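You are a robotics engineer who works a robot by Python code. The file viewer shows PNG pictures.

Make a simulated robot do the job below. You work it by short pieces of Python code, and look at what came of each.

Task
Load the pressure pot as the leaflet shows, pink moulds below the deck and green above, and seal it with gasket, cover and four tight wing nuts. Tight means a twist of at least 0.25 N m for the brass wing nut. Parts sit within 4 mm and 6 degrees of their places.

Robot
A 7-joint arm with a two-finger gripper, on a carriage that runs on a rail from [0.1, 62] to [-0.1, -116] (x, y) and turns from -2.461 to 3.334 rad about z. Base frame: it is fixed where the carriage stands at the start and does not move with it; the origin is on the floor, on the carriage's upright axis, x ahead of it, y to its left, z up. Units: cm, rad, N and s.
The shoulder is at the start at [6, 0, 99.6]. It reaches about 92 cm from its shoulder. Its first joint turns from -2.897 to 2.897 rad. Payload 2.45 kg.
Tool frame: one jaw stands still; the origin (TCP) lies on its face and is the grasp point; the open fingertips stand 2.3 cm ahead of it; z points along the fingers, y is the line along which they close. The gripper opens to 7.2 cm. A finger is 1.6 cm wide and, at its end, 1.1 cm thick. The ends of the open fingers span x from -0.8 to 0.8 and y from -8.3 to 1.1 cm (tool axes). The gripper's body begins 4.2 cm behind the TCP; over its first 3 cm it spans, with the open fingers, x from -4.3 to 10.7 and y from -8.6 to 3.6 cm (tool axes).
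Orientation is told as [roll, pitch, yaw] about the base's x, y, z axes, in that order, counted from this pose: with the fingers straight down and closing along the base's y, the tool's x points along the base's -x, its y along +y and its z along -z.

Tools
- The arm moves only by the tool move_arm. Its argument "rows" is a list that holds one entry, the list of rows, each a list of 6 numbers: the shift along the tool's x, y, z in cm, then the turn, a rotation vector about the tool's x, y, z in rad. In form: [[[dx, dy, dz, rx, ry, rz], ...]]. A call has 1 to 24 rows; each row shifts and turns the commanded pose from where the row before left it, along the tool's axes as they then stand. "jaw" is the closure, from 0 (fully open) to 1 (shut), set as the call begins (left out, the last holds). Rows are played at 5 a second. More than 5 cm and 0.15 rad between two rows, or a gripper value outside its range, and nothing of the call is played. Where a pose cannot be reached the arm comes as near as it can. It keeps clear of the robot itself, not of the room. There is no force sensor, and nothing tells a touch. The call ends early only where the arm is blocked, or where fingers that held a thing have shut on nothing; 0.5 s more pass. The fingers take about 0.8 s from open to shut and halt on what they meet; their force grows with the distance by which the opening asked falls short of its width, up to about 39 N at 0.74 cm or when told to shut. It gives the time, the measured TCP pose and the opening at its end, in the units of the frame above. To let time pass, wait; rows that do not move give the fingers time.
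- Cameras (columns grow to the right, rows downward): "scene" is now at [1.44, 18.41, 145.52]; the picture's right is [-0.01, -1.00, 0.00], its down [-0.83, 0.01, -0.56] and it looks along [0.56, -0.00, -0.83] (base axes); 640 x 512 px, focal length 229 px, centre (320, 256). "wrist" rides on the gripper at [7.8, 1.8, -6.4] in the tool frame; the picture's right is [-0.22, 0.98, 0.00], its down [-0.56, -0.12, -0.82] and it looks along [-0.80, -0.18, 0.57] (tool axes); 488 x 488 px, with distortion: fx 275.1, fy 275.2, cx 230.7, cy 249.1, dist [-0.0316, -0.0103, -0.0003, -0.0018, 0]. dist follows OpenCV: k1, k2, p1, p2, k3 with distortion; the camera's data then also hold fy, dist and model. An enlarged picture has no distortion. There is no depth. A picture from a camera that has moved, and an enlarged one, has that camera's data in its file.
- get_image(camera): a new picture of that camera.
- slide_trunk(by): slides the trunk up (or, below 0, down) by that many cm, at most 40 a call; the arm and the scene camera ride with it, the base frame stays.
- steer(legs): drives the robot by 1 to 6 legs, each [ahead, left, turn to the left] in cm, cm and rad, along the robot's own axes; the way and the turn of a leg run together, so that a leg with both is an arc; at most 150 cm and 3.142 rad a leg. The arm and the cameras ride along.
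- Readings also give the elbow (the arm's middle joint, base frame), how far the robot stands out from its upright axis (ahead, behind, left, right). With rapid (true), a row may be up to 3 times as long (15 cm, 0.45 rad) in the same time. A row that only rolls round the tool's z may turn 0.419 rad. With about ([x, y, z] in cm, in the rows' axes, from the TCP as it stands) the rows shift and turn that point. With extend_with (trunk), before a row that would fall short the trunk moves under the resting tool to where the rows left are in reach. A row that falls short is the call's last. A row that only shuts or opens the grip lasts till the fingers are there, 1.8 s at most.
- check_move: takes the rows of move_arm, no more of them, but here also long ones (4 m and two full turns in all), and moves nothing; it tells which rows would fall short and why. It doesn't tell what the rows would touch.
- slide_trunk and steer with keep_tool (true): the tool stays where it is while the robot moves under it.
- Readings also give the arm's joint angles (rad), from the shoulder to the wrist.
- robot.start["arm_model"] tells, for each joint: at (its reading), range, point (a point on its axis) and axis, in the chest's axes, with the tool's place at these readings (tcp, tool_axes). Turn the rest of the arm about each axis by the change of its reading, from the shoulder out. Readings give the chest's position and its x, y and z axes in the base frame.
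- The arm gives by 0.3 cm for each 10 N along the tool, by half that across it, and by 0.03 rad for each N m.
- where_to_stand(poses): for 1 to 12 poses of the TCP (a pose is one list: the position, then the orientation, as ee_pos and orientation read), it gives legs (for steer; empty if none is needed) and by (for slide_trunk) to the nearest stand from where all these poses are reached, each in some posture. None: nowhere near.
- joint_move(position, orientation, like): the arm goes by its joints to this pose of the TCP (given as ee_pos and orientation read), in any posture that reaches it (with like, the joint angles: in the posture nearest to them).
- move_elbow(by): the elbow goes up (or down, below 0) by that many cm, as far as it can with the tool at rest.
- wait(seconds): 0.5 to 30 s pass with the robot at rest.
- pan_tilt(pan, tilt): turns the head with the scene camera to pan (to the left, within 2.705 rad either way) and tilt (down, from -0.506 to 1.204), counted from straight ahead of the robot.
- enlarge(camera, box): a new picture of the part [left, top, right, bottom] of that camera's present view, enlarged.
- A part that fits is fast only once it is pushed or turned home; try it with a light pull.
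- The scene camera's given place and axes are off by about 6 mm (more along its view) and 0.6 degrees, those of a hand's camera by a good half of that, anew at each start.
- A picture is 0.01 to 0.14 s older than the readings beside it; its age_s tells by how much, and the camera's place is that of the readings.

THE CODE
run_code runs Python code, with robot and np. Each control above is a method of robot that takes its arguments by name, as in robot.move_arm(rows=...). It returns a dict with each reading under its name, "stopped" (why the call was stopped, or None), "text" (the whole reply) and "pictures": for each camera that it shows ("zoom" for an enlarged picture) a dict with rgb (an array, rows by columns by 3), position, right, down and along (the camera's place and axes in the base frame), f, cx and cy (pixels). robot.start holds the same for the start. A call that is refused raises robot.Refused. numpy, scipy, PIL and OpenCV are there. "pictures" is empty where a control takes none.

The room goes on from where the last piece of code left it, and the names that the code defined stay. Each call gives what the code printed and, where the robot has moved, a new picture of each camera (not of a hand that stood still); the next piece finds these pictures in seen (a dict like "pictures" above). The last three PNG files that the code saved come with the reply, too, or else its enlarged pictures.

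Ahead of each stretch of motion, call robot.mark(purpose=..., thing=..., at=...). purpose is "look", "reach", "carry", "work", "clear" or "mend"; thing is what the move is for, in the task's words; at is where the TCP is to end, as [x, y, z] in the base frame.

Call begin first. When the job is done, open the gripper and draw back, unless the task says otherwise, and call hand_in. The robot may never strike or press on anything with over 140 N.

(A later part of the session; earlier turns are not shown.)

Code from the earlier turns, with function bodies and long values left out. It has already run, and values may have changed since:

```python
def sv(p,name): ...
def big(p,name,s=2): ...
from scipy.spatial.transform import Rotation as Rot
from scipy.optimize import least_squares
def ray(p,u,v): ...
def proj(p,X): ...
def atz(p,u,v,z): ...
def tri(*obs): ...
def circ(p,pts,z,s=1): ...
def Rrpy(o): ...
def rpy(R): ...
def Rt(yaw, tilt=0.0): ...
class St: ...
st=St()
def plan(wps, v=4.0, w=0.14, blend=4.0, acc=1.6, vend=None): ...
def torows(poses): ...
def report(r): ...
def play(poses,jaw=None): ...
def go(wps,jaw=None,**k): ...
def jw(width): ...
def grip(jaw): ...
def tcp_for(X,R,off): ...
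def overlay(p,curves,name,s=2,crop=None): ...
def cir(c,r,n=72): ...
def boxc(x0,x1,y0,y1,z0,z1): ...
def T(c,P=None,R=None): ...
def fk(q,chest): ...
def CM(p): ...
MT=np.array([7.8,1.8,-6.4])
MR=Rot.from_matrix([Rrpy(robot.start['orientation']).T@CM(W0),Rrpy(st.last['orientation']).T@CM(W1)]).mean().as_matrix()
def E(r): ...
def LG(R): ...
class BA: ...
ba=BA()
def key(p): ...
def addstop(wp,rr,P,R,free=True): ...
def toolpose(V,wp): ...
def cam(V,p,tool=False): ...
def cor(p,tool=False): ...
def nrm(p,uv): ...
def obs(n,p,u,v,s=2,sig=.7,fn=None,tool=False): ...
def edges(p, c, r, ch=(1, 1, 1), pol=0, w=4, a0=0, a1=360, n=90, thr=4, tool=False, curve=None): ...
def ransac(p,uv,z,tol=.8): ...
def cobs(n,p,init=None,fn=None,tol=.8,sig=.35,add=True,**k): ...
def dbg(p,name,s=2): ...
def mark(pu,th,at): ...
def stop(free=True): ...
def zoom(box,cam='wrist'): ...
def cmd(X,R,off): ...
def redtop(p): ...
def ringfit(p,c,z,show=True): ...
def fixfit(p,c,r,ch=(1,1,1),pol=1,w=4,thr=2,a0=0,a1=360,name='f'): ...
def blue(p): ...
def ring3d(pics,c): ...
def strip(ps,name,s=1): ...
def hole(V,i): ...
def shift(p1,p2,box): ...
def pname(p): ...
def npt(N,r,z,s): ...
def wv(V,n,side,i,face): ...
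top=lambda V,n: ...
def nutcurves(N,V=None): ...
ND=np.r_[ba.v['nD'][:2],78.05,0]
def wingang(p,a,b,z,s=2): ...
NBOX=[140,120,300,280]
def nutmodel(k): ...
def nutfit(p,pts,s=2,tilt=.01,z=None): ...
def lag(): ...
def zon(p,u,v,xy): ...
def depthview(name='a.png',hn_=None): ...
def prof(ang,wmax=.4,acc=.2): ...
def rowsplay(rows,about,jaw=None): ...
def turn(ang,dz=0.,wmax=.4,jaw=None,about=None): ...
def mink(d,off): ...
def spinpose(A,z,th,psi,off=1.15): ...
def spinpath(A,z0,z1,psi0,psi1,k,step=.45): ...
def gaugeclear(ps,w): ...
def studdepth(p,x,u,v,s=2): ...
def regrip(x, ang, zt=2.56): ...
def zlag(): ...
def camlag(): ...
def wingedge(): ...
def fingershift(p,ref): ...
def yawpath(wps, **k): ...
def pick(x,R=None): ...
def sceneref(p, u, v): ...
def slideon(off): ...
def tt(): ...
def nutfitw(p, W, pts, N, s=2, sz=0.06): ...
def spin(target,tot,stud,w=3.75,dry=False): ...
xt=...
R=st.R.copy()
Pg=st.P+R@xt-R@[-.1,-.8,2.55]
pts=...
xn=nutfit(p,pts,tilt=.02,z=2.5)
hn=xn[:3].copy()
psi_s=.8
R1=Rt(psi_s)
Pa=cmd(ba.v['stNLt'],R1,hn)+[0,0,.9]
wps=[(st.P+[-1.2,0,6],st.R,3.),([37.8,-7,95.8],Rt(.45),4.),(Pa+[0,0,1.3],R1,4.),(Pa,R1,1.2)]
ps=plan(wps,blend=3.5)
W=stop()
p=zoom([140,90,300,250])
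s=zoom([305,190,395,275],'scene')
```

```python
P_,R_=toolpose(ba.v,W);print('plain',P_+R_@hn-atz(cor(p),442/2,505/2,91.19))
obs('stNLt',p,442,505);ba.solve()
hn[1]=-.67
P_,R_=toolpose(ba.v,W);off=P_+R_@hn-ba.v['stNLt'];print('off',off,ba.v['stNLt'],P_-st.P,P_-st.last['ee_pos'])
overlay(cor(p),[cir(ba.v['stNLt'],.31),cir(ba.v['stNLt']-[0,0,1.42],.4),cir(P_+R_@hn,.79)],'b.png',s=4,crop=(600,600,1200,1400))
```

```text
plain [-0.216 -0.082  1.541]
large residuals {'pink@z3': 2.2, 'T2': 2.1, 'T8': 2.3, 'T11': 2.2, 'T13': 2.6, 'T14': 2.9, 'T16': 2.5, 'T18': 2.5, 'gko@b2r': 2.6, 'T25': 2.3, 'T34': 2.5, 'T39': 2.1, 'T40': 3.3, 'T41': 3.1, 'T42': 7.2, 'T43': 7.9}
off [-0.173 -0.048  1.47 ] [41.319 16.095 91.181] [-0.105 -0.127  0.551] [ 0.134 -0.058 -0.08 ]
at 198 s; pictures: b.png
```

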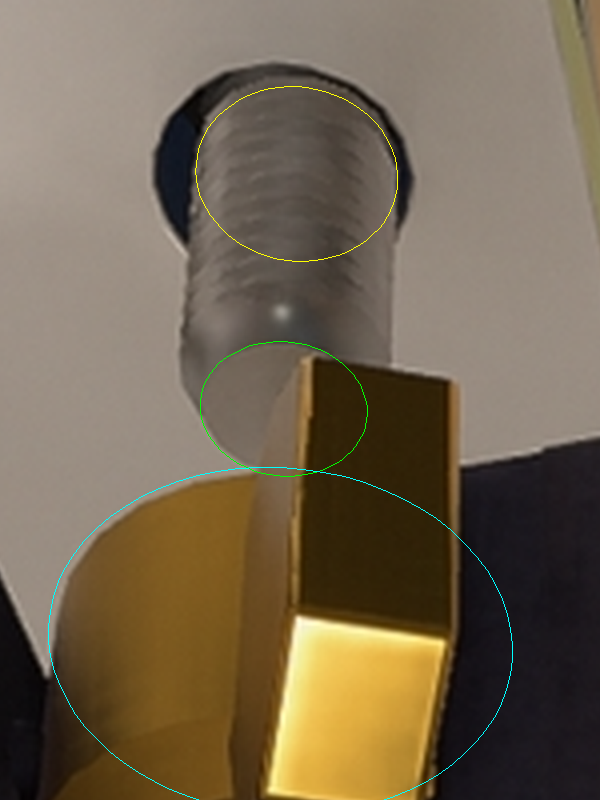

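```python
n=ba.stops[key(W)][0];print(n)
for k in ('T39','T40','T41','T42','T43'): ba.terms.pop(k,None)
ba.solve()
P_,R_=toolpose(ba.v,W);off=P_+R_@hn-ba.v['stNLt'];print('off',off,ba.v['stNLt'],P_-st.P,P_-st.last['ee_pos'],ba.v['d0'])
```

```text
T43
large residuals {'pink@z3': 2.1, 'T2': 2.1, 'T8': 2.2, 'T11': 2.2, 'T13': 2.7, 'T14': 2.8, 'T16': 2.5, 'T18': 2.5, 'gko@b2r': 2.6, 'T25': 2.4, 'T34': 2.5}
off [-0.245 -0.083  1.566] [41.322 16.097 91.182] [-0.177 -0.151  0.646] [ 0.061 -0.082  0.014] [ 0.056 -0.064 -0.042  0.001  0.001  0.002]
at 198 s; pictures: none, as the robot has not moved
```

```python
def reterm(wp):
    n,Pm,Rm=ba.stops[key(wp)];C=Rot.from_matrix(CM(wp)).as_matrix()
    def f(V):
        p=Pm+V[n][:3];Q=E(V[n][3:])@Rm
        return np.concatenate([V[n][:3]/.08,V[n][3:]/.001,(p+Q@(MT+V['nm'][:3])-wp['position'])/.05,LG(Q@E(V['nm'][3:])@MR@C.T)/.001])
    ba.terms[n]=f
reterm(W);ba.solve()
P_,R_=toolpose(ba.v,W);off=P_+R_@hn-ba.v['stNLt'];print('off',off,P_-st.P)
assert np.abs(off-[-.21,-.07,1.53]).max()<.06
drift=P_-st.P
slideon(off)
p=depthview('a.png');pn=zoom(NBOX);big(pn,'b.png')
```

```text
large residuals {'pink@z3': 2.1, 'T2': 2.1, 'T8': 2.3, 'T11': 2.2, 'T13': 2.7, 'T14': 2.8, 'T16': 2.6, 'T18': 2.5, 'gko@b2r': 2.6, 'T25': 2.4, 'T34': 2.5}
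off [-0.224 -0.079  1.54 ] [-0.154 -0.155  0.618]
t 199.2 stop None pos [41.12, 16.8, 93.52] err [0.128 0.092 1.572] rot err [ 0.001 -0.004 -0.   ] w 1.36 q [-0.771, 0.379, -0.394, 2.197, 0.072, 0.702, -0.787] chest [-0.03, -0.04, 99.73]
at 199 s; pictures: scene, wrist, a.png, b.png
```

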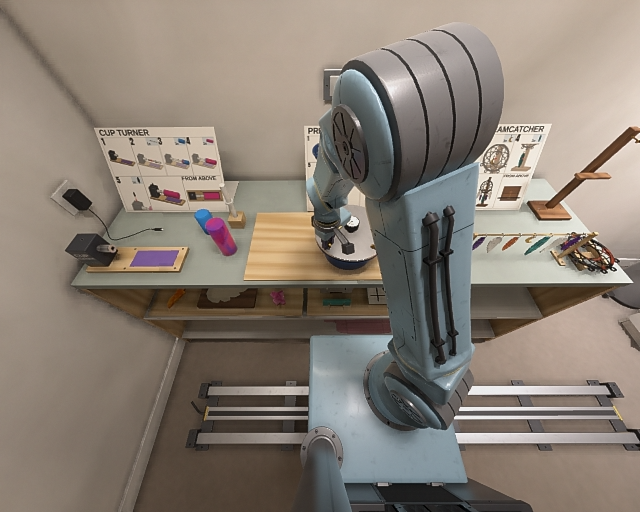

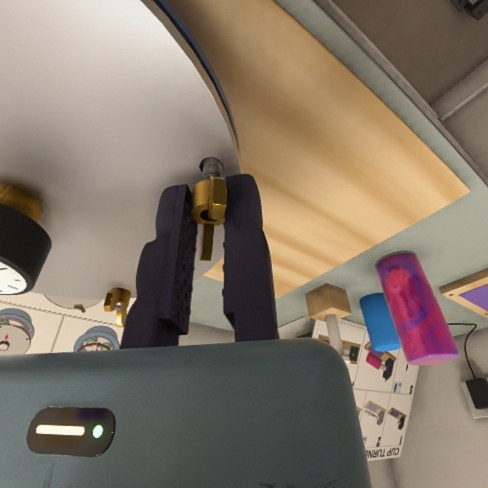

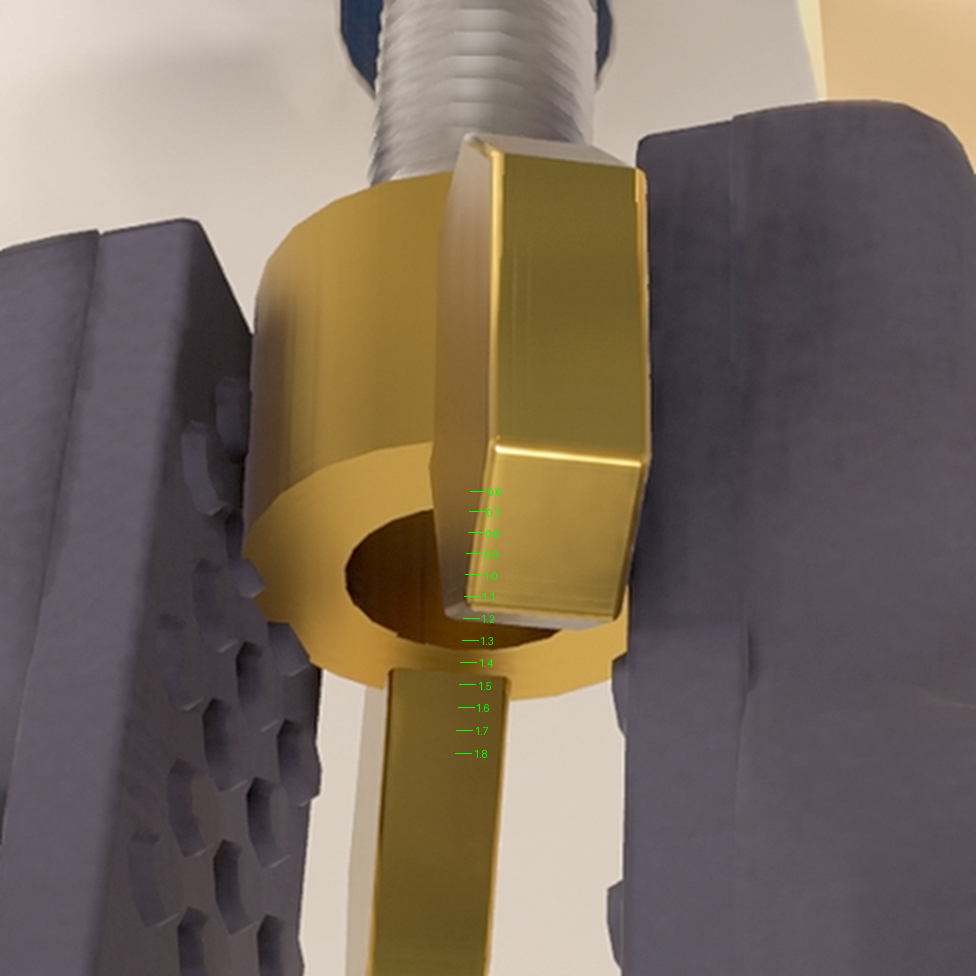

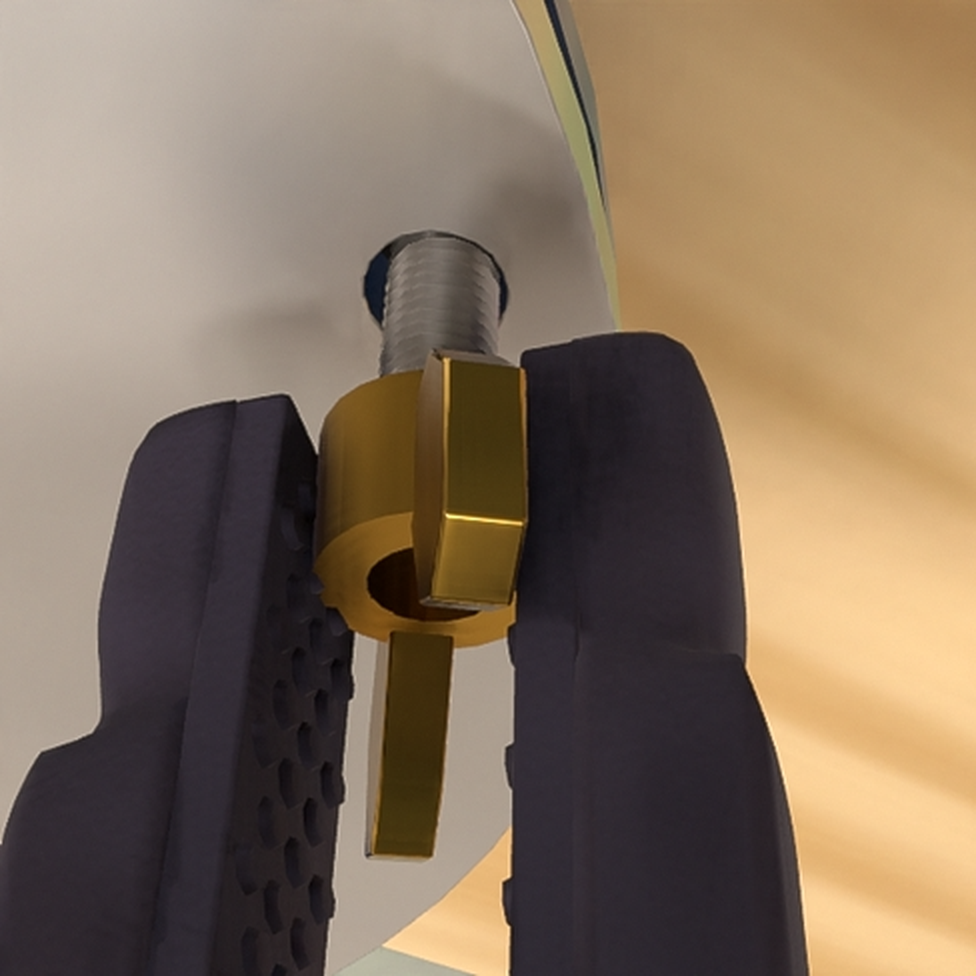

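```python
xm=nutfit(pn,{(1,-1,0):(433,350),(1,-1,1):(448,360),(1,-1,2):(444,516),(1,-1,3):(430,598),(1,-1,4):(420,602),(1,1,1):(526,369),(1,1,2):(526,523),(1,1,3):(513,603),(1,1,4):(496,610),'c':(434,584),(-1,-1,3):(372,855),(-1,1,3):(433,858)},tilt=.3)
W0=W;pw0=dict(W0)
W1=stop(free=False)
ph=zoom([185,140,240,195]);big(ph,'a.png')
print(st.last['text'])
s=zoom([305,190,395,275],'scene');big(s,'c.png')
s2=zoom([318,228,353,263],'scene');big(s2,'b.png')
```

```text
nut in hand [ 0.073 -0.655  2.3    0.015  0.142  0.412] rms 0.78
clock: 199.2
ee_pos: [41.12, 16.8, 93.52]
orientation: [-0.002, -0.003, 0.8]
width: 1.36
joint angles: [-0.771, 0.379, -0.394, 2.197, 0.072, 0.702, -0.787]
elbow: [20.12, 11.52, 135.91]
joints allow a turn about the tool's z of: [5.934, -3.316]
trunk travel left (down, up): [-47.9, 11.1]
robot x, y, heading: [0.22, -0.08, -0.002]
stands out: [48.2, 22.8, 83.0, 137.0]
chest position: [-0.03, -0.04, 99.73]
chest axes: [[1.0, 0.0001, 0.001], [-0.0001, 1.0, 0.0001], [-0.001, -0.0001, 1.0]]
head pan, tilt: [-0.007, 0.976]
at 199 s; pictures: a.png, c.png, b.png
```

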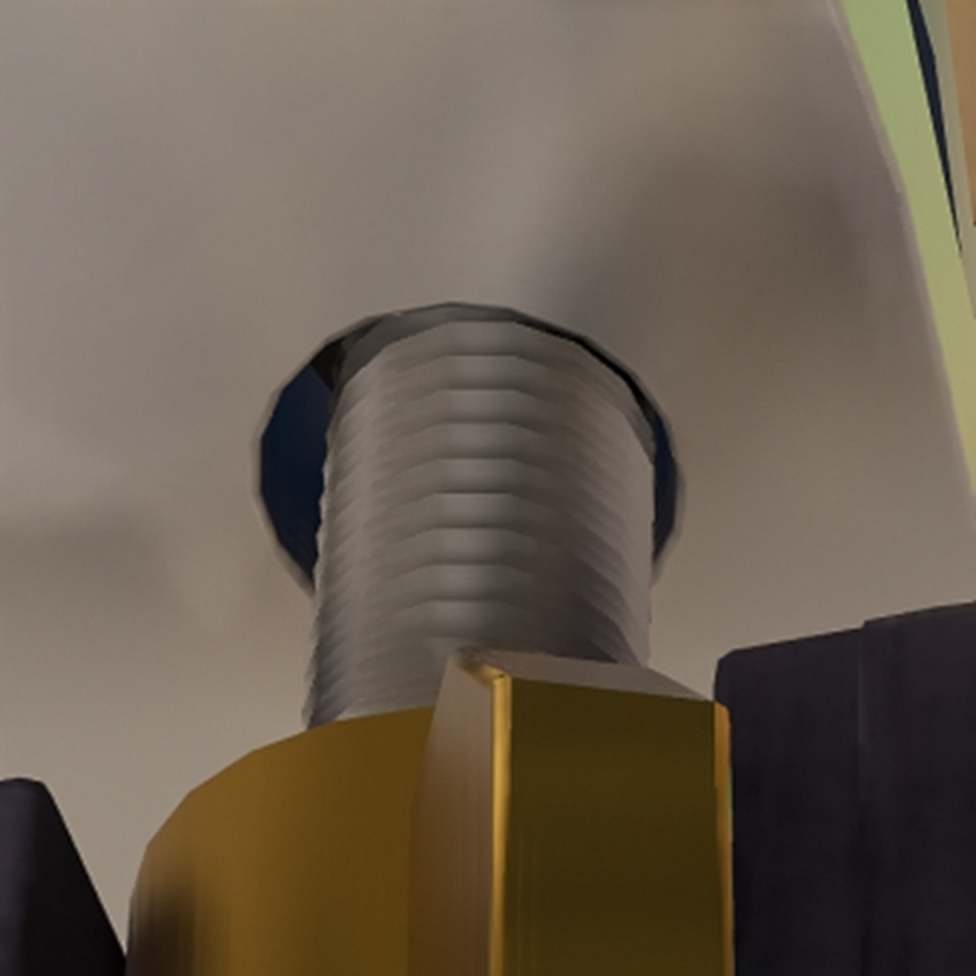

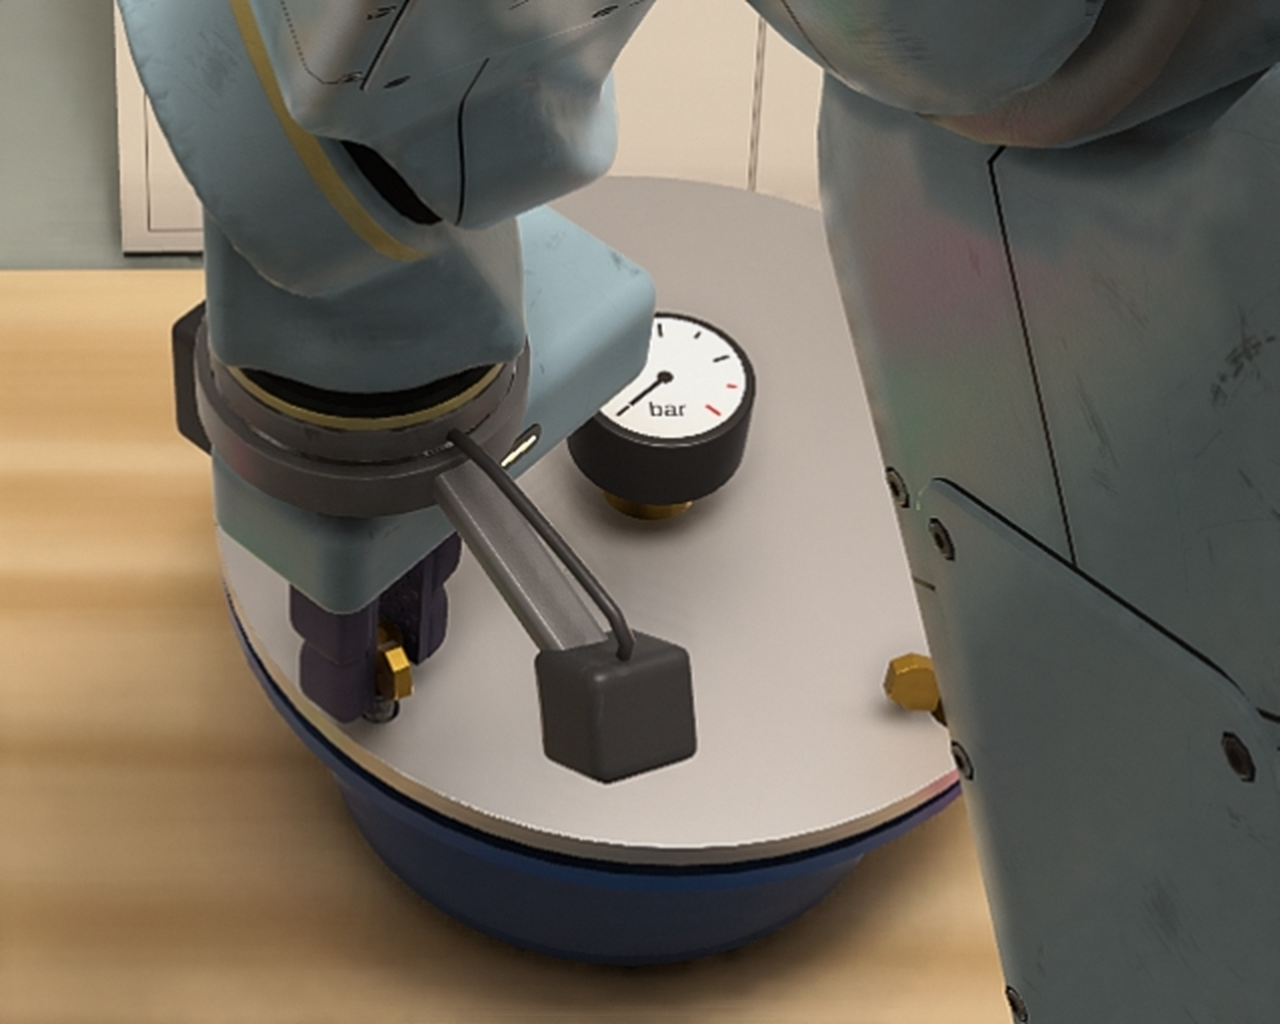

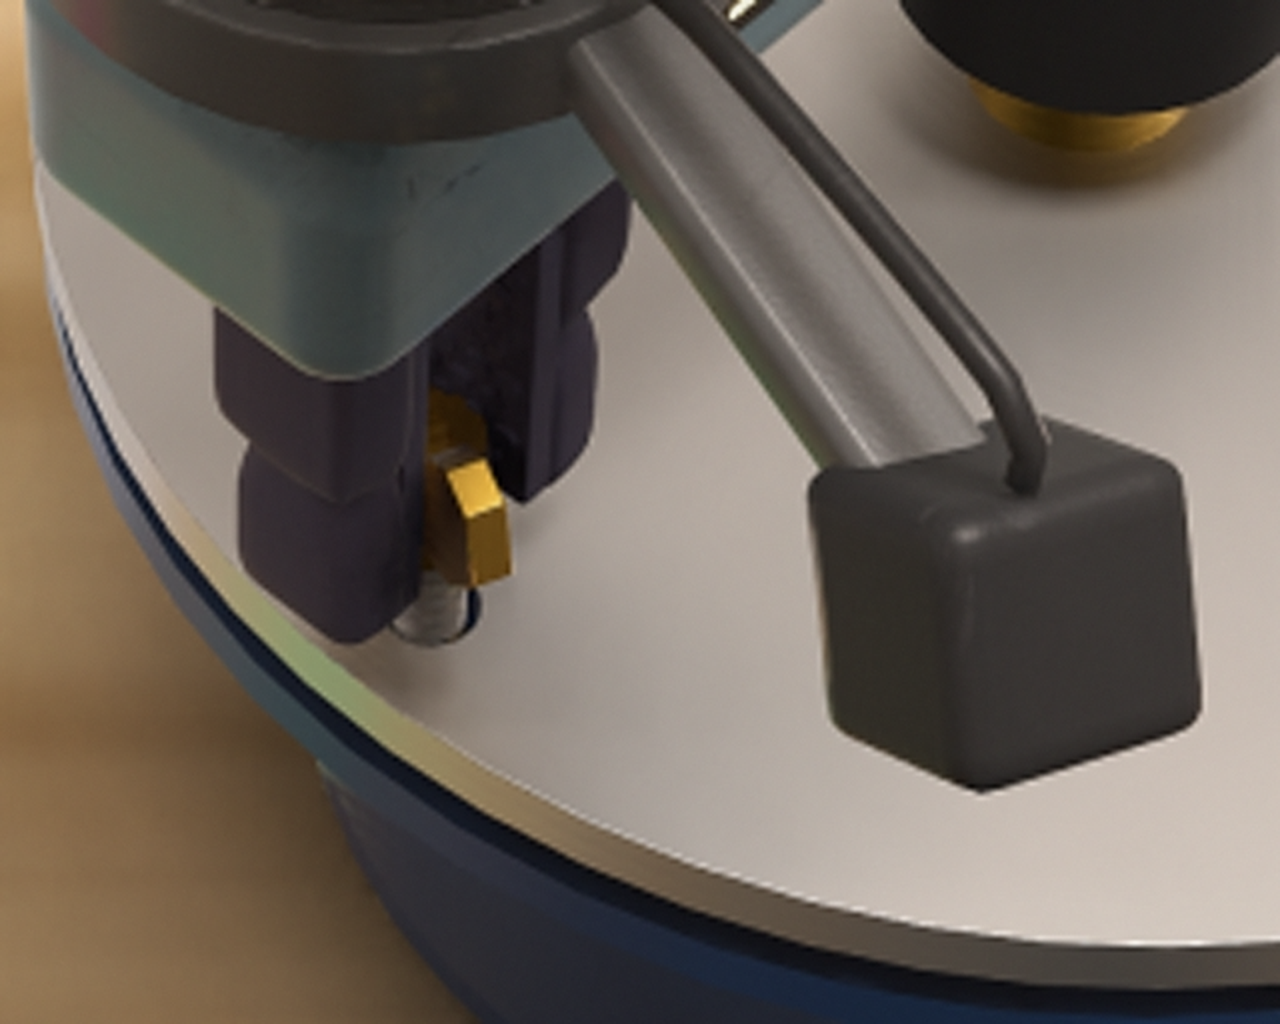

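```python
pz=zoom([140,90,300,250])
def holefit(p,l,r,t,z=None,rad=None):
    q=cor(p,tool=True)
    def f(x):
        uv=proj(q,cir(np.array(x[:3]),x[3]))*2
        return [uv[:,0].min()-l,uv[:,0].max()-r,uv[:,1].min()-t,(x[2]-z)*100 if rad is None else (x[3]-rad)*1000]
    return least_squares(f,[0,-.7,4,.5]).x
P0_,R0_=toolpose(ba.v,W0);st0=R0_.T@(ba.v['stNLt']-P0_)
h0=holefit(pz,375.5,508.5,331,z=st0[2]+1.43);print('before: stud',st0,'hole',h0)
P1_,R1_=toolpose(ba.v,W1);z1=P1_[2]-91.18+1.43
h1=holefit(ph,253,684,301,z=z1);print('now hole',h1,'stud',h1[:3]+st0-h0[:3])
h1b=holefit(ph,253,684,301,rad=h0[3]);print('by size',h1b,h1b[:3]+st0-h0[:3])
print('by readings',R1_.T@(ba.v['stNLt']-P1_-(P0_-ba.stops[key(W0)][1])))
print('nut',xm)
for l in st.log[-40:]: print(l if not isinstance(l,dict) else {k:l[k] for k in ('clock','ee_pos')})
```

```text
[-0.0002, -0.0001, 1.0]]\nhead pan, tilt: [-0.007, 0.976]", 'clock': 187.3, 'ee_pos': [55.9, 2.43, 92.4], 'orientation': [-0.001, 0.001, -0.097], 'width': 1.37, 'joint angles': [-0.511, 0.661, -0.661, 1.827, 0.271, 0.976, -0.574], 'elbow': [30.7, 11.2, 130.1], "joints allow a turn about the tool's z of": [5.061, -3.491], 'trunk travel left (down, up)': [-47.9, 11.1], 'robot x, y, heading': [0.22, -0.08, -0.002], 'stands out': [62.2, 22.8, 83.0, 137.0], 'chest position': [-0.1, -0.0, 99.76], 'chest axes': [[1.0, 0.0001, 0.0002], [-0.0001, 1.0, 0.0001], [-0.0002, -0.0001, 1.0]], 'head pan, tilt': [-0.007, 0.976]})
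(array([55.918,  2.531, 91.868]), array([[-0.993,  0.115,  0.   ],
       [ 0.115,  0.993,  0.   ],
       [ 0.   ,  0.   , -1.   ]]), {'stopped': None, 'text': "clock: 188.0\nee_pos: [55.93, 2.73, 92.49]\norientation: [-0.001, 0.0, -0.115]\nwidth: 3.73\njoint angles: [-0.515, 0.665, -0.665, 1.824, 0.274, 0.981, -0.56]\nelbow: [31.22, 11.42, 129.6]\njoints allow a turn about the tool's z of: [5.061, -3.491]\ntrunk travel left (down, up): [-47.9, 11.1]\nrobot x, y, heading: [0.22, -0.08, -0.002]\nstands out: [62.3, 22.8, 83.0, 137.0]\nchest position: [-0.09, 0.02, 99.76]\nchest axes: [[1.0, 0.0001, 0.0001], [-0.0001, 1.0, -0.0002], [-0.0001, 0.0002, 1.0]]\nhead pan, tilt: [-0.007, 0.976]", 'clock': 188.0, 'ee_pos': [55.93, 2.73, 92.49], 'orientation': [-0.001, 0.0, -0.115], 'width': 3.73, 'joint angles': [-0.515, 0.665, -0.665, 1.824, 0.274, 0.981, -0.56], 'elbow': [31.22, 11.42, 129.6], "joints allow a turn about the tool's z of": [5.061, -3.491], 'trunk travel left (down, up)': [-47.9, 11.1], 'robot x, y, heading': [0.22, -0.08, -0.002], 'stands out': [62.3, 22.8, 83.0, 137.0], 'chest position': [-0.09, 0.02, 99.76], 'chest axes': [[1.0, 0.0001, 0.0001], [-0.0001, 1.0, -0.0002], [-0.0001, 0.0002, 1.0]], 'head pan, tilt': [-0.007, 0.976]})
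(array([ 38.972, -27.949,  83.618]), array([[-1.,  0.,  0.],
       [-0.,  1.,  0.],
       [ 0.,  0., -1.]]), {'stopped': None, 'text': "clock: 191.5\nee_pos: [38.88, -28.02, 84.22]\norientation: [0.004, 0.006, -0.004]\nwidth: 3.3\njoint angles: [0.312, 0.681, -0.511, 2.107, 0.506, 0.606, -1.471]\nelbow: [32.18, -10.38, 129.23]\njoints allow a turn about the tool's z of: [6.109, -2.967]\ntrunk travel left (down, up): [-47.9, 11.1]\nrobot x, y, heading: [0.22, -0.08, -0.002]\nstands out: [44.3, 22.8, 83.0, 137.0]\nchest position: [-0.02, 0.08, 99.49]\nchest axes: [[1.0, 0.0, 0.0], [0.0, 1.0, 0.0], [0.0, 0.0, 1.0]]\nhead pan, tilt: [-0.007, 0.976]", 'clock': 191.5, 'ee_pos': [38.88, -28.02, 84.22], 'orientation': [0.004, 0.006, -0.004], 'width': 3.3, 'joint angles': [0.312, 0.681, -0.511, 2.107, 0.506, 0.606, -1.471], 'elbow': [32.18, -10.38, 129.23], "joints allow a turn about the tool's z of": [6.109, -2.967], 'trunk travel left (down, up)': [-47.9, 11.1], 'robot x, y, heading': [0.22, -0.08, -0.002], 'stands out': [44.3, 22.8, 83.0, 137.0], 'chest position': [-0.02, 0.08, 99.49], 'chest axes': [[1.0, 0.0, 0.0], [0.0, 1.0, 0.0], [0.0, 0.0, 1.0]], 'head pan, tilt': [-0.007, 0.976]})
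(array([ 39.641, -28.314,  80.008]), array([[-1.,  0.,  0.],
       [-0.,  1.,  0.],
       [ 0.,  0., -1.]]), {'stopped': None, 'text': "clock: 192.8\nee_pos: [39.51, -28.47, 80.56]\norientation: [0.003, 0.006, 0.006]\nwidth: 2.7\njoint angles: [0.37, 0.759, -0.435, 2.082, 0.581, 0.527, -1.499]\nelbow: [33.62, -12.42, 126.24]\njoints allow a turn about the tool's z of: [6.109, -2.967]\ntrunk travel left (down, up): [-47.9, 11.1]\nrobot x, y, heading: [0.22, -0.08, -0.002]\nstands out: [44.9, 22.8, 83.0, 137.0]\nchest position: [-0.01, 0.07, 99.5]\nchest axes: [[1.0, 0.0, -0.0001], [0.0, 1.0, 0.0001], [0.0001, -0.0001, 1.0]]\nhead pan, tilt: [-0.007, 0.976]", 'clock': 192.8, 'ee_pos': [39.51, -28.47, 80.56], 'orientation': [0.003, 0.006, 0.006], 'width': 2.7, 'joint angles': [0.37, 0.759, -0.435, 2.082, 0.581, 0.527, -1.499], 'elbow': [33.62, -12.42, 126.24], "joints allow a turn about the tool's z of": [6.109, -2.967], 'trunk travel left (down, up)': [-47.9, 11.1], 'robot x, y, heading': [0.22, -0.08, -0.002], 'stands out': [44.9, 22.8, 83.0, 137.0], 'chest position': [-0.01, 0.07, 99.5], 'chest axes': [[1.0, 0.0, -0.0001], [0.0, 1.0, 0.0001], [0.0001, -0.0001, 1.0]], 'head pan, tilt': [-0.007, 0.976]})
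(array([ 39.641, -28.314,  80.008]), array([[-1.,  0.,  0.],
       [-0.,  1.,  0.],
       [ 0.,  0., -1.]]), {'stopped': None, 'text': "clock: 193.7\nee_pos: [39.51, -28.46, 80.56]\norientation: [0.003, 0.004, 0.006]\nwidth: 1.36\njoint angles: [0.37, 0.759, -0.433, 2.082, 0.581, 0.527, -1.499]\nelbow: [33.62, -12.42, 126.24]\njoints allow a turn about the tool's z of: [6.109, -2.967]\ntrunk travel left (down, up): [-47.9, 11.1]\nrobot x, y, heading: [0.22, -0.08, -0.002]\nstands out: [44.9, 22.8, 83.0, 137.0]\nchest position: [-0.02, 0.08, 99.5]\nchest axes: [[1.0, 0.0, 0.0], [0.0, 1.0, 0.0], [0.0, 0.0, 1.0]]\nhead pan, tilt: [-0.007, 0.976]", 'clock': 193.7, 'ee_pos': [39.51, -28.46, 80.56], 'orientation': [0.003, 0.004, 0.006], 'width': 1.36, 'joint angles': [0.37, 0.759, -0.433, 2.082, 0.581, 0.527, -1.499], 'elbow': [33.62, -12.42, 126.24], "joints allow a turn about the tool's z of": [6.109, -2.967], 'trunk travel left (down, up)': [-47.9, 11.1], 'robot x, y, heading': [0.22, -0.08, -0.002], 'stands out': [44.9, 22.8, 83.0, 137.0], 'chest position': [-0.02, 0.08, 99.5], 'chest axes': [[1.0, 0.0, 0.0], [0.0, 1.0, 0.0], [0.0, 0.0, 1.0]], 'head pan, tilt': [-0.007, 0.976]})
(array([40.768, 16.629, 94.548]), array([[-0.697, -0.717,  0.   ],
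       [-0.717,  0.697,  0.   ],
       [ 0.   ,  0.   , -1.   ]]), {'stopped': None, 'text': "clock: 197.6\nee_pos: [40.53, 16.56, 95.18]\norientation: [0.003, 0.002, 0.798]\nwidth: 1.36\njoint angles: [-0.794, 0.335, -0.415, 2.192, 0.026, 0.761, -0.778]\nelbow: [18.69, 10.64, 136.7]\njoints allow a turn about the tool's z of: [5.934, -3.316]\ntrunk travel left (down, up): [-47.9, 11.1]\nrobot x, y, heading: [0.22, -0.08, -0.002]\nstands out: [47.8, 22.8, 83.0, 137.0]\nchest position: [0.03, 0.02, 99.58]\nchest axes: [[1.0, 0.0, 0.0001], [0.0, 1.0, 0.0], [-0.0001, 0.0, 1.0]]\nhead pan, tilt: [-0.007, 0.976]", 'clock': 197.6, 'ee_pos': [40.53, 16.56, 95.18], 'orientation': [0.003, 0.002, 0.798], 'width': 1.36, 'joint angles': [-0.794, 0.335, -0.415, 2.192, 0.026, 0.761, -0.778], 'elbow': [18.69, 10.64, 136.7], "joints allow a turn about the tool's z of": [5.934, -3.316], 'trunk travel left (down, up)': [-47.9, 11.1], 'robot x, y, heading': [0.22, -0.08, -0.002], 'stands out': [47.8, 22.8, 83.0, 137.0], 'chest position': [0.03, 0.02, 99.58], 'chest axes': [[1.0, 0.0, 0.0001], [0.0, 1.0, 0.0], [-0.0001, 0.0, 1.0]], 'head pan, tilt': [-0.007, 0.976]})
(array([40.992, 16.708, 91.948]), array([[-0.697, -0.717,  0.   ],
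       [-0.717,  0.697,  0.   ],
       [ 0.   ,  0.   , -1.   ]]), {'stopped': None, 'text': "clock: 199.2\nee_pos: [41.12, 16.8, 93.52]\norientation: [-0.002, -0.003, 0.8]\nwidth: 1.36\njoint angles: [-0.771, 0.379, -0.394, 2.197, 0.072, 0.702, -0.787]\nelbow: [20.12, 11.52, 135.91]\njoints allow a turn about the tool's z of: [5.934, -3.316]\ntrunk travel left (down, up): [-47.9, 11.1]\nrobot x, y, heading: [0.22, -0.08, -0.002]\nstands out: [48.2, 22.8, 83.0, 137.0]\nchest position: [-0.03, -0.04, 99.73]\nchest axes: [[1.0, 0.0001, 0.001], [-0.0001, 1.0, 0.0001], [-0.001, -0.0001, 1.0]]\nhead pan, tilt: [-0.007, 0.976]", 'clock': 199.2, 'ee_pos': [41.12, 16.8, 93.52], 'orientation': [-0.002, -0.003, 0.8], 'width': 1.36, 'joint angles': [-0.771, 0.379, -0.394, 2.197, 0.072, 0.702, -0.787], 'elbow': [20.12, 11.52, 135.91], "joints allow a turn about the tool's z of": [5.934, -3.316], 'trunk travel left (down, up)': [-47.9, 11.1], 'robot x, y, heading': [0.22, -0.08, -0.002], 'stands out': [48.2, 22.8, 83.0, 137.0], 'chest position': [-0.03, -0.04, 99.73], 'chest axes': [[1.0, 0.0001, 0.001], [-0.0001, 1.0, 0.0001], [-0.001, -0.0001, 1.0]], 'head pan, tilt': [-0.007, 0.976]})
at 199 s; pictures: 440_zoom.png
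```

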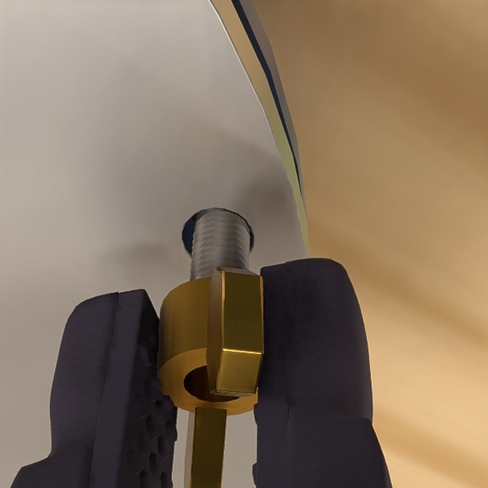

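```python
print('before: stud',st0,'hole',h0);print('now hole',h1,'stud',h1[:3]+st0-h0[:3]);print('by size',h1b,h1b[:3]+st0-h0[:3])
print('by readings',R1_.T@(ba.v['stNLt']-P1_-(P0_-ba.stops[key(W0)][1])));print('nut',xm)
for P__,R__,r in st.log[-48:]: print(r['clock'],P__.round(2),round(rpy(R__)[2],2),(r['ee_pos']-P__).round(2),LG(Rrpy(r['orientation'])@R__.T).round(3),r['width'])
```

```text
before: stud [-0.227 -0.78   3.986] hole [-0.236 -0.839  5.416  0.531]
now hole [ 0.196 -0.699  3.77   0.529] stud [ 0.204 -0.64   2.34 ]
by size [ 0.167 -0.709  3.808  0.531] [ 0.176 -0.65   2.378]
by readings [ 0.368 -0.508  2.329]
nut [ 0.073 -0.655  2.3    0.015  0.142  0.412]
108.3 [40.63  2.1  92.37] 1.11 [ 0.04 -0.07  0.12] [-0.004  0.003 -0.002] 1.43
110.9 [41.95  1.92 92.32] -1.39 [0.05 0.15 0.07] [ 0.001 -0.002 -0.004] 1.43
112.6 [41.83  1.39 92.31] -2.19 [0.06 0.02 0.05] [-0.002 -0.001 -0.002] 1.43
113.6 [41.53  1.15 92.3 ] -2.74 [0.11 0.13 0.19] [-0.002 -0.001 -0.002] 1.43
114.5 [41.15  1.1  92.29] 2.99 [ 0.02 -0.05  0.01] [-0.002  0.001 -0.   ] 1.43
115.5 [40.86  1.22 92.28] 2.54 [-0.    0.01  0.04] [0.    0.002 0.003] 1.43
116.4 [40.71  1.36 92.27] 2.24 [ 0.07 -0.14  0.13] [ 0.003 -0.     0.005] 1.43
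117.3 [40.61  1.54 92.26] 1.94 [ 0.   -0.03  0.23] [-0.004 -0.001  0.004] 1.37
118.3 [40.56  1.83 92.26] 1.52 [0.05 0.18 0.2 ] [ 0.007 -0.001  0.008] 1.38
119.7 [40.57  1.92 92.26] 1.38 [ 0.05 -0.03  0.17] [0.    0.    0.005] 1.38
120.6 [40.6   2.03 92.26] 1.22 [0.05 0.09 0.2 ] [-0.001 -0.003  0.013] 1.38
121.3 [40.6   2.03 92.26] 1.22 [-0.03  0.19  0.13] [ 0.001 -0.004  0.005] 3.77
125.0 [42.48 -8.95 97.4 ] -2.83 [-0.09  0.04  0.13] [ 0.002  0.005 -0.002] 3.77
128.7 [ 44.57 -19.43  84.51] -0.99 [ 0.01 -0.03 -0.03] [-0.003  0.001 -0.001] 3.77
130.0 [ 44.3  -19.59  81.44] -0.99 [0.12 0.03 0.06] [-0.003  0.001 -0.001] 2.7
130.8 [ 44.3  -19.59  81.44] -0.99 [0.12 0.04 0.06] [-0.003  0.001 -0.001] 1.43
135.5 [55.07 16.49 95.03] 1.0 [ 0.06 -0.06  0.18] [ 0.003  0.001 -0.004] 1.43
137.0 [54.99 16.51 92.48] 1.0 [ 0.16 -0.11  0.45] [ 0.003 -0.002 -0.004] 1.43
138.9 [55.97 16.76 92.51] -0.6 [0.13 0.06 0.22] [-0.    -0.004  0.001] 1.43
139.6 [55.97 16.76 92.51] -0.6 [0.1  0.2  0.18] [0.001 0.001 0.002] 3.74
144.8 [55.5  17.41 92.5 ] 0.48 [ 0.04 -0.02  0.16] [ 0.002  0.005 -0.004] 3.74
149.7 [54.45 16.21 92.39] 1.52 [-0.08 -0.19  0.32] [-0.004  0.     0.   ] 3.74
150.9 [55.18 15.89 92.08] 2.17 [-0.11 -0.02  0.22] [ 0.001  0.003 -0.006] 3.74
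151.9 [55.18 15.89 92.08] 2.17 [-0.06  0.01  0.22] [-0.002  0.006  0.001] 1.37
153.6 [55.1  16.52 92.07] 1.21 [ 0.06 -0.16  0.32] [-0.002  0.002  0.002] 1.37
154.9 [55.32 16.82 92.05] 0.66 [ 0.03 -0.18  0.29] [ 0.002 -0.004  0.004] 1.37
155.9 [55.6  16.95 92.05] 0.21 [ 0.02 -0.05  0.27] [-0.    -0.004  0.007] 1.37
156.7 [55.81 16.96 92.04] -0.09 [ 0.06 -0.16  0.3 ] [-0.003 -0.003  0.022] 1.41
157.7 [55.81 16.96 92.04] -0.09 [-0.13  0.13  0.27] [-0.002 -0.001 -0.001] 3.72
162.4 [ 49.8  -30.14  84.41] 1.67 [ 0.14 -0.01  0.35] [ 0.    -0.    -0.005] 3.33
163.9 [ 49.82 -30.09  80.44] 1.67 [ 0.03 -0.24  0.35] [-0.001  0.001  0.   ] 2.39
164.7 [ 49.82 -30.09  80.44] 1.67 [ 0.03 -0.24  0.36] [-0.001 -0.001  0.   ] 1.35
168.2 [55.07  2.06 95.06] 1.1 [-0.09 -0.12  0.23] [-0.    -0.002  0.002] 1.35
169.8 [55.08  2.18 92.45] 1.1 [-0.06 -0.18  0.45] [-0.002 -0.001  0.002] 1.35
171.6 [56.02  2.44 92.48] -0.5 [ 0.03 -0.    0.37] [-0.002 -0.002  0.007] 1.35
172.4 [56.02  2.44 92.48] -0.5 [-0.09  0.17  0.34] [-0.004  0.001 -0.002] 3.71
177.7 [55.46  2.91 92.47] 0.18 [-0.14  0.05  0.54] [-0.001  0.005 -0.002] 3.71
182.8 [54.79  2.53 92.36] 0.86 [-0.24 -0.12  0.68] [0.    0.004 0.003] 3.71
184.2 [55.15  1.89 91.89] 1.5 [-0.21 -0.15  0.65] [0.    0.001 0.005] 3.71
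185.0 [55.15  1.89 91.89] 1.5 [-0.16 -0.16  0.65] [0.    0.006 0.007] 1.34
186.6 [55.75  2.53 91.87] 0.12 [ 0.01 -0.07  0.57] [ 0.002 -0.002  0.011] 1.34
187.3 [55.92  2.53 91.87] -0.12 [-0.02 -0.1   0.53] [-0.001  0.001  0.018] 1.37
188.0 [55.92  2.53 91.87] -0.12 [0.01 0.2  0.62] [-0.001  0.     0.   ] 3.73
191.5 [ 38.97 -27.95  83.62] -0.0 [-0.09 -0.07  0.6 ] [ 0.004  0.006 -0.004] 3.3
192.8 [ 39.64 -28.31  80.01] -0.0 [-0.13 -0.16  0.55] [0.003 0.006 0.006] 2.7
193.7 [ 39.64 -28.31  80.01] -0.0 [-0.13 -0.15  0.55] [0.003 0.004 0.006] 1.36
197.6 [40.77 16.63 94.55] 0.8 [-0.24 -0.07  0.63] [ 0.001  0.004 -0.002] 1.36
199.2 [40.99 16.71 91.95] 0.8 [0.13 0.09 1.57] [ 0.001 -0.004 -0.   ] 1.36
at 199 s; pictures: none, as the robot has not moved
```

```python
hn=xm[:3].copy();S=np.array([41.31,16.12,91.18-.6])
R2=Rt(psi_s,-.138)
Pe=S+[0,0,.45]-R2@hn
mark('mend','wing nut',Pe)
go([(st.P+[0,0,1.45],st.R,1.),(S+[0,0,1.2]-R2@hn,R2,.8),(Pe,R2,.5)],blend=.2)
W2=stop(free=False);pn=zoom(NBOX);big(pn,'a.png');ph=zoom([185,140,240,195]);big(ph,'b.png')
```

```text
t 200.5 stop None pos [40.58, 16.4, 93.86] err [-0.09  -0.001  0.542] rot err [-0.006  0.006  0.001] w 1.36 q [-0.7, 0.312, -0.333, 2.281, 0.211, 0.541, -0.855] chest [0.01, -0.02, 99.71]
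at 201 s; pictures: scene, wrist, a.png, b.png
```

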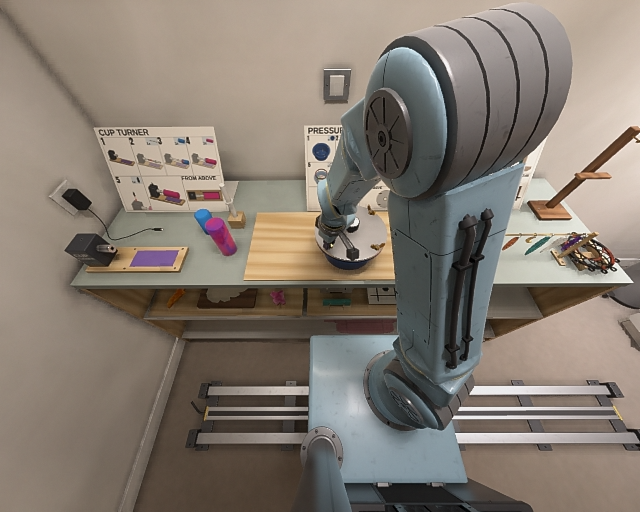

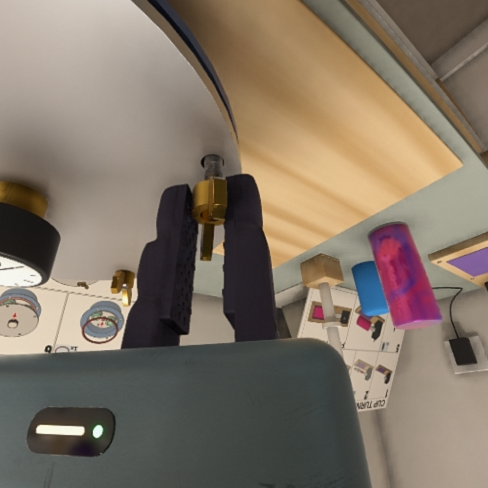

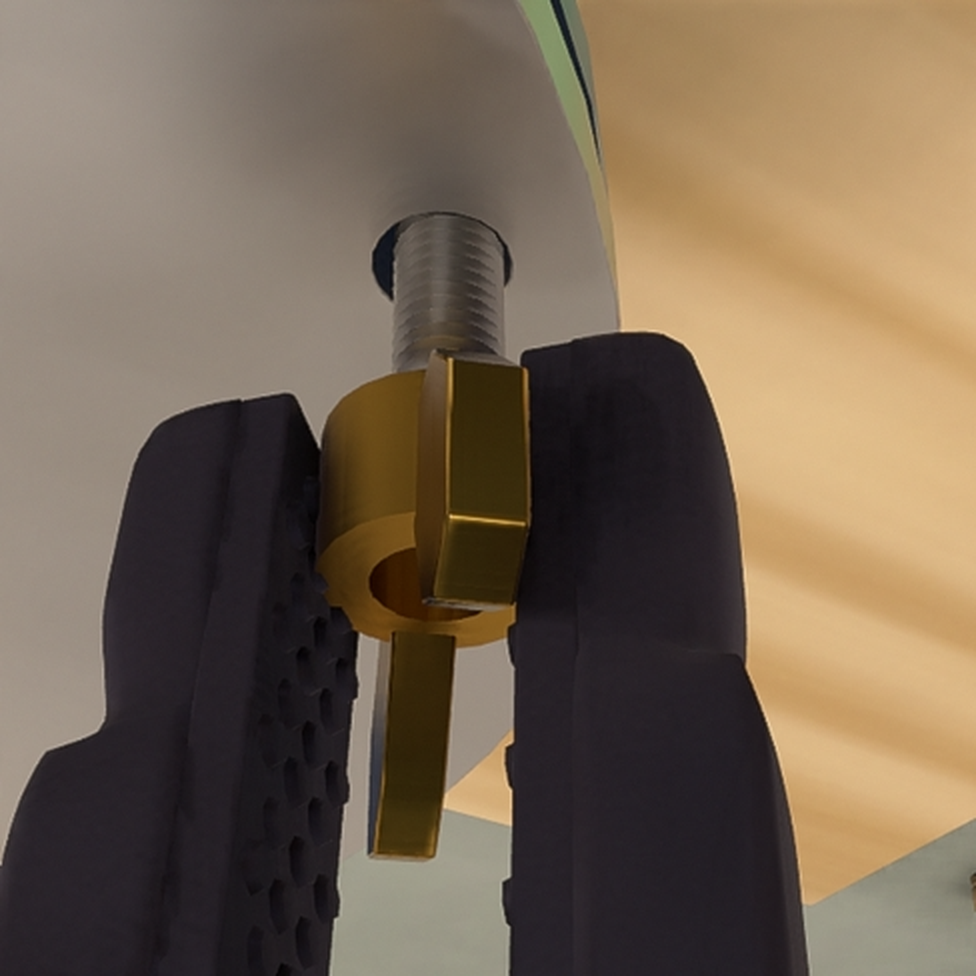

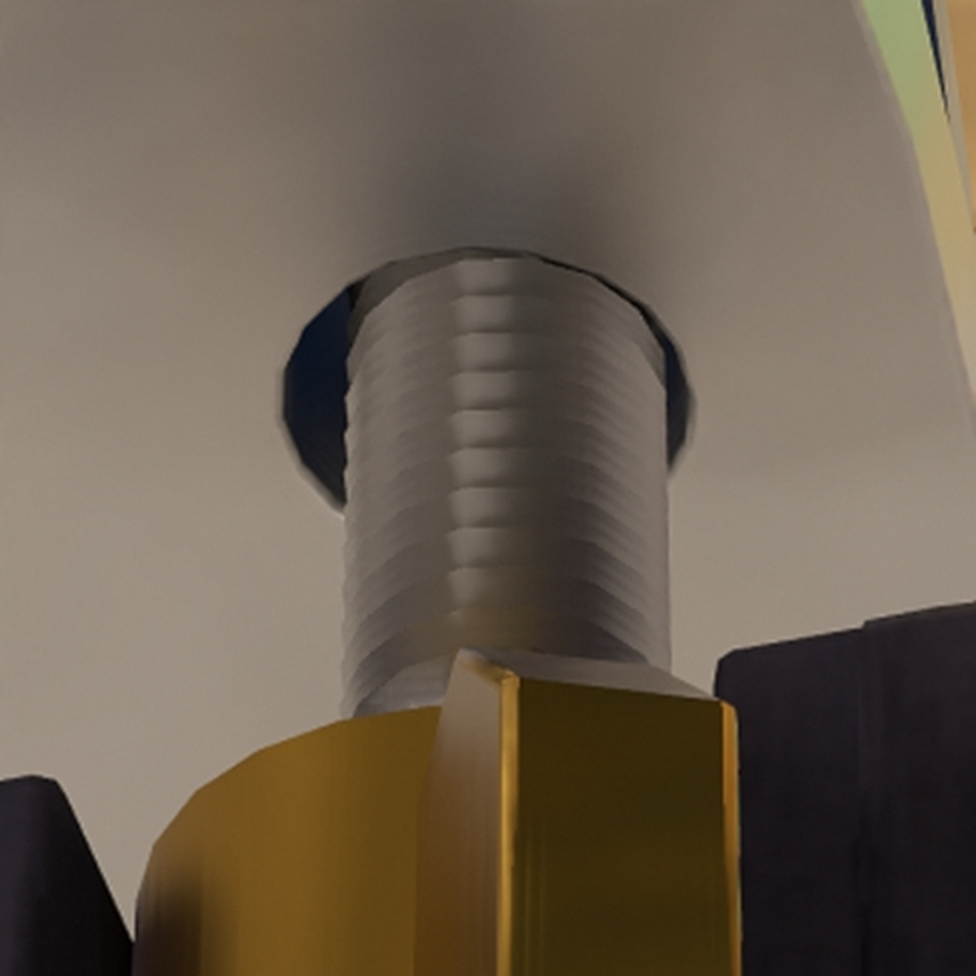

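```python
def holeoff(p,W,l,r,t,hn,dz=0.):
    q=cor(p);P_,R_=toolpose(ba.v,W);H=P0_+R0_@h0[:3]
    def f(x):
        uv=proj(q,cir(H+[x[0],x[1],dz],x[2]))*2
        return [uv[:,0].min()-l,uv[:,0].max()-r,uv[:,1].min()-t]
    x=least_squares(f,[0,0,.5]).x;o=P_+R_@hn-(ba.v['stNLt']+[x[0],x[1],dz]);print('shift',x,'off',o,'tool',Rt(st.psi).T@o);return o
hn=np.array([.035,-.647,2.345])
print('contact');holeoff(zoom([185,140,240,195]),W2,277,696,245,hn)
for dz in (0,.05,-.05): holeoff(ph,W2,277,696,245,hn,dz)
print(h0[3])
```

```text
contact
shift [-0.023  0.14   0.525] off [-0.066 -0.097  0.353] tool [ 0.115 -0.02  -0.353]
shift [-0.023  0.14   0.525] off [-0.066 -0.097  0.353] tool [ 0.115 -0.02  -0.353]
shift [-0.066  0.115  0.522] off [-0.024 -0.072  0.303] tool [ 0.068 -0.033 -0.303]
shift [0.019 0.164 0.528] off [-0.109 -0.121  0.403] tool [ 0.163 -0.006 -0.403]
0.5311234666516839
at 201 s; pictures: 446_zoom.png
```

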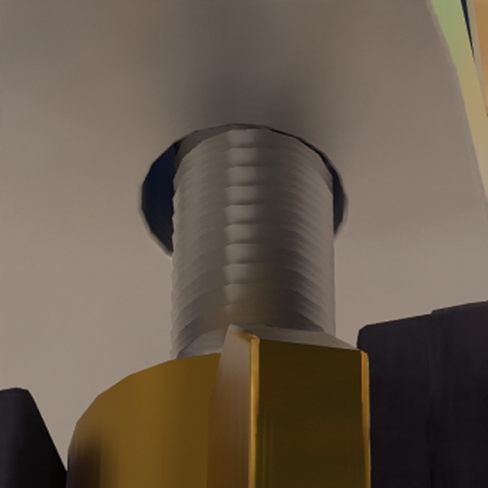

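```python
off=np.array([-.035,-.075,.33]);Pq=st.P-off
mark('mend','wing nut',Pq-[0,0,1.05])
go([(Pq+[0,0,.08],st.R,.25),(Pq-[0,0,.35],st.R,.25)],blend=.05)
W3=stop(free=False);pn=zoom(NBOX);big(pn,'a.png');ph=zoom([185,140,240,195]);big(ph,'b.png')
```

```text
t 201.4 stop None pos [40.63, 16.34, 93.18] err [-0.075 -0.136  0.542] rot err [-0.003  0.006 -0.002] w 1.36 q [-0.688, 0.33, -0.318, 2.286, 0.234, 0.517, -0.864] chest [0.01, -0.03, 99.72]
at 201 s; pictures: scene, wrist, a.png, b.png
```

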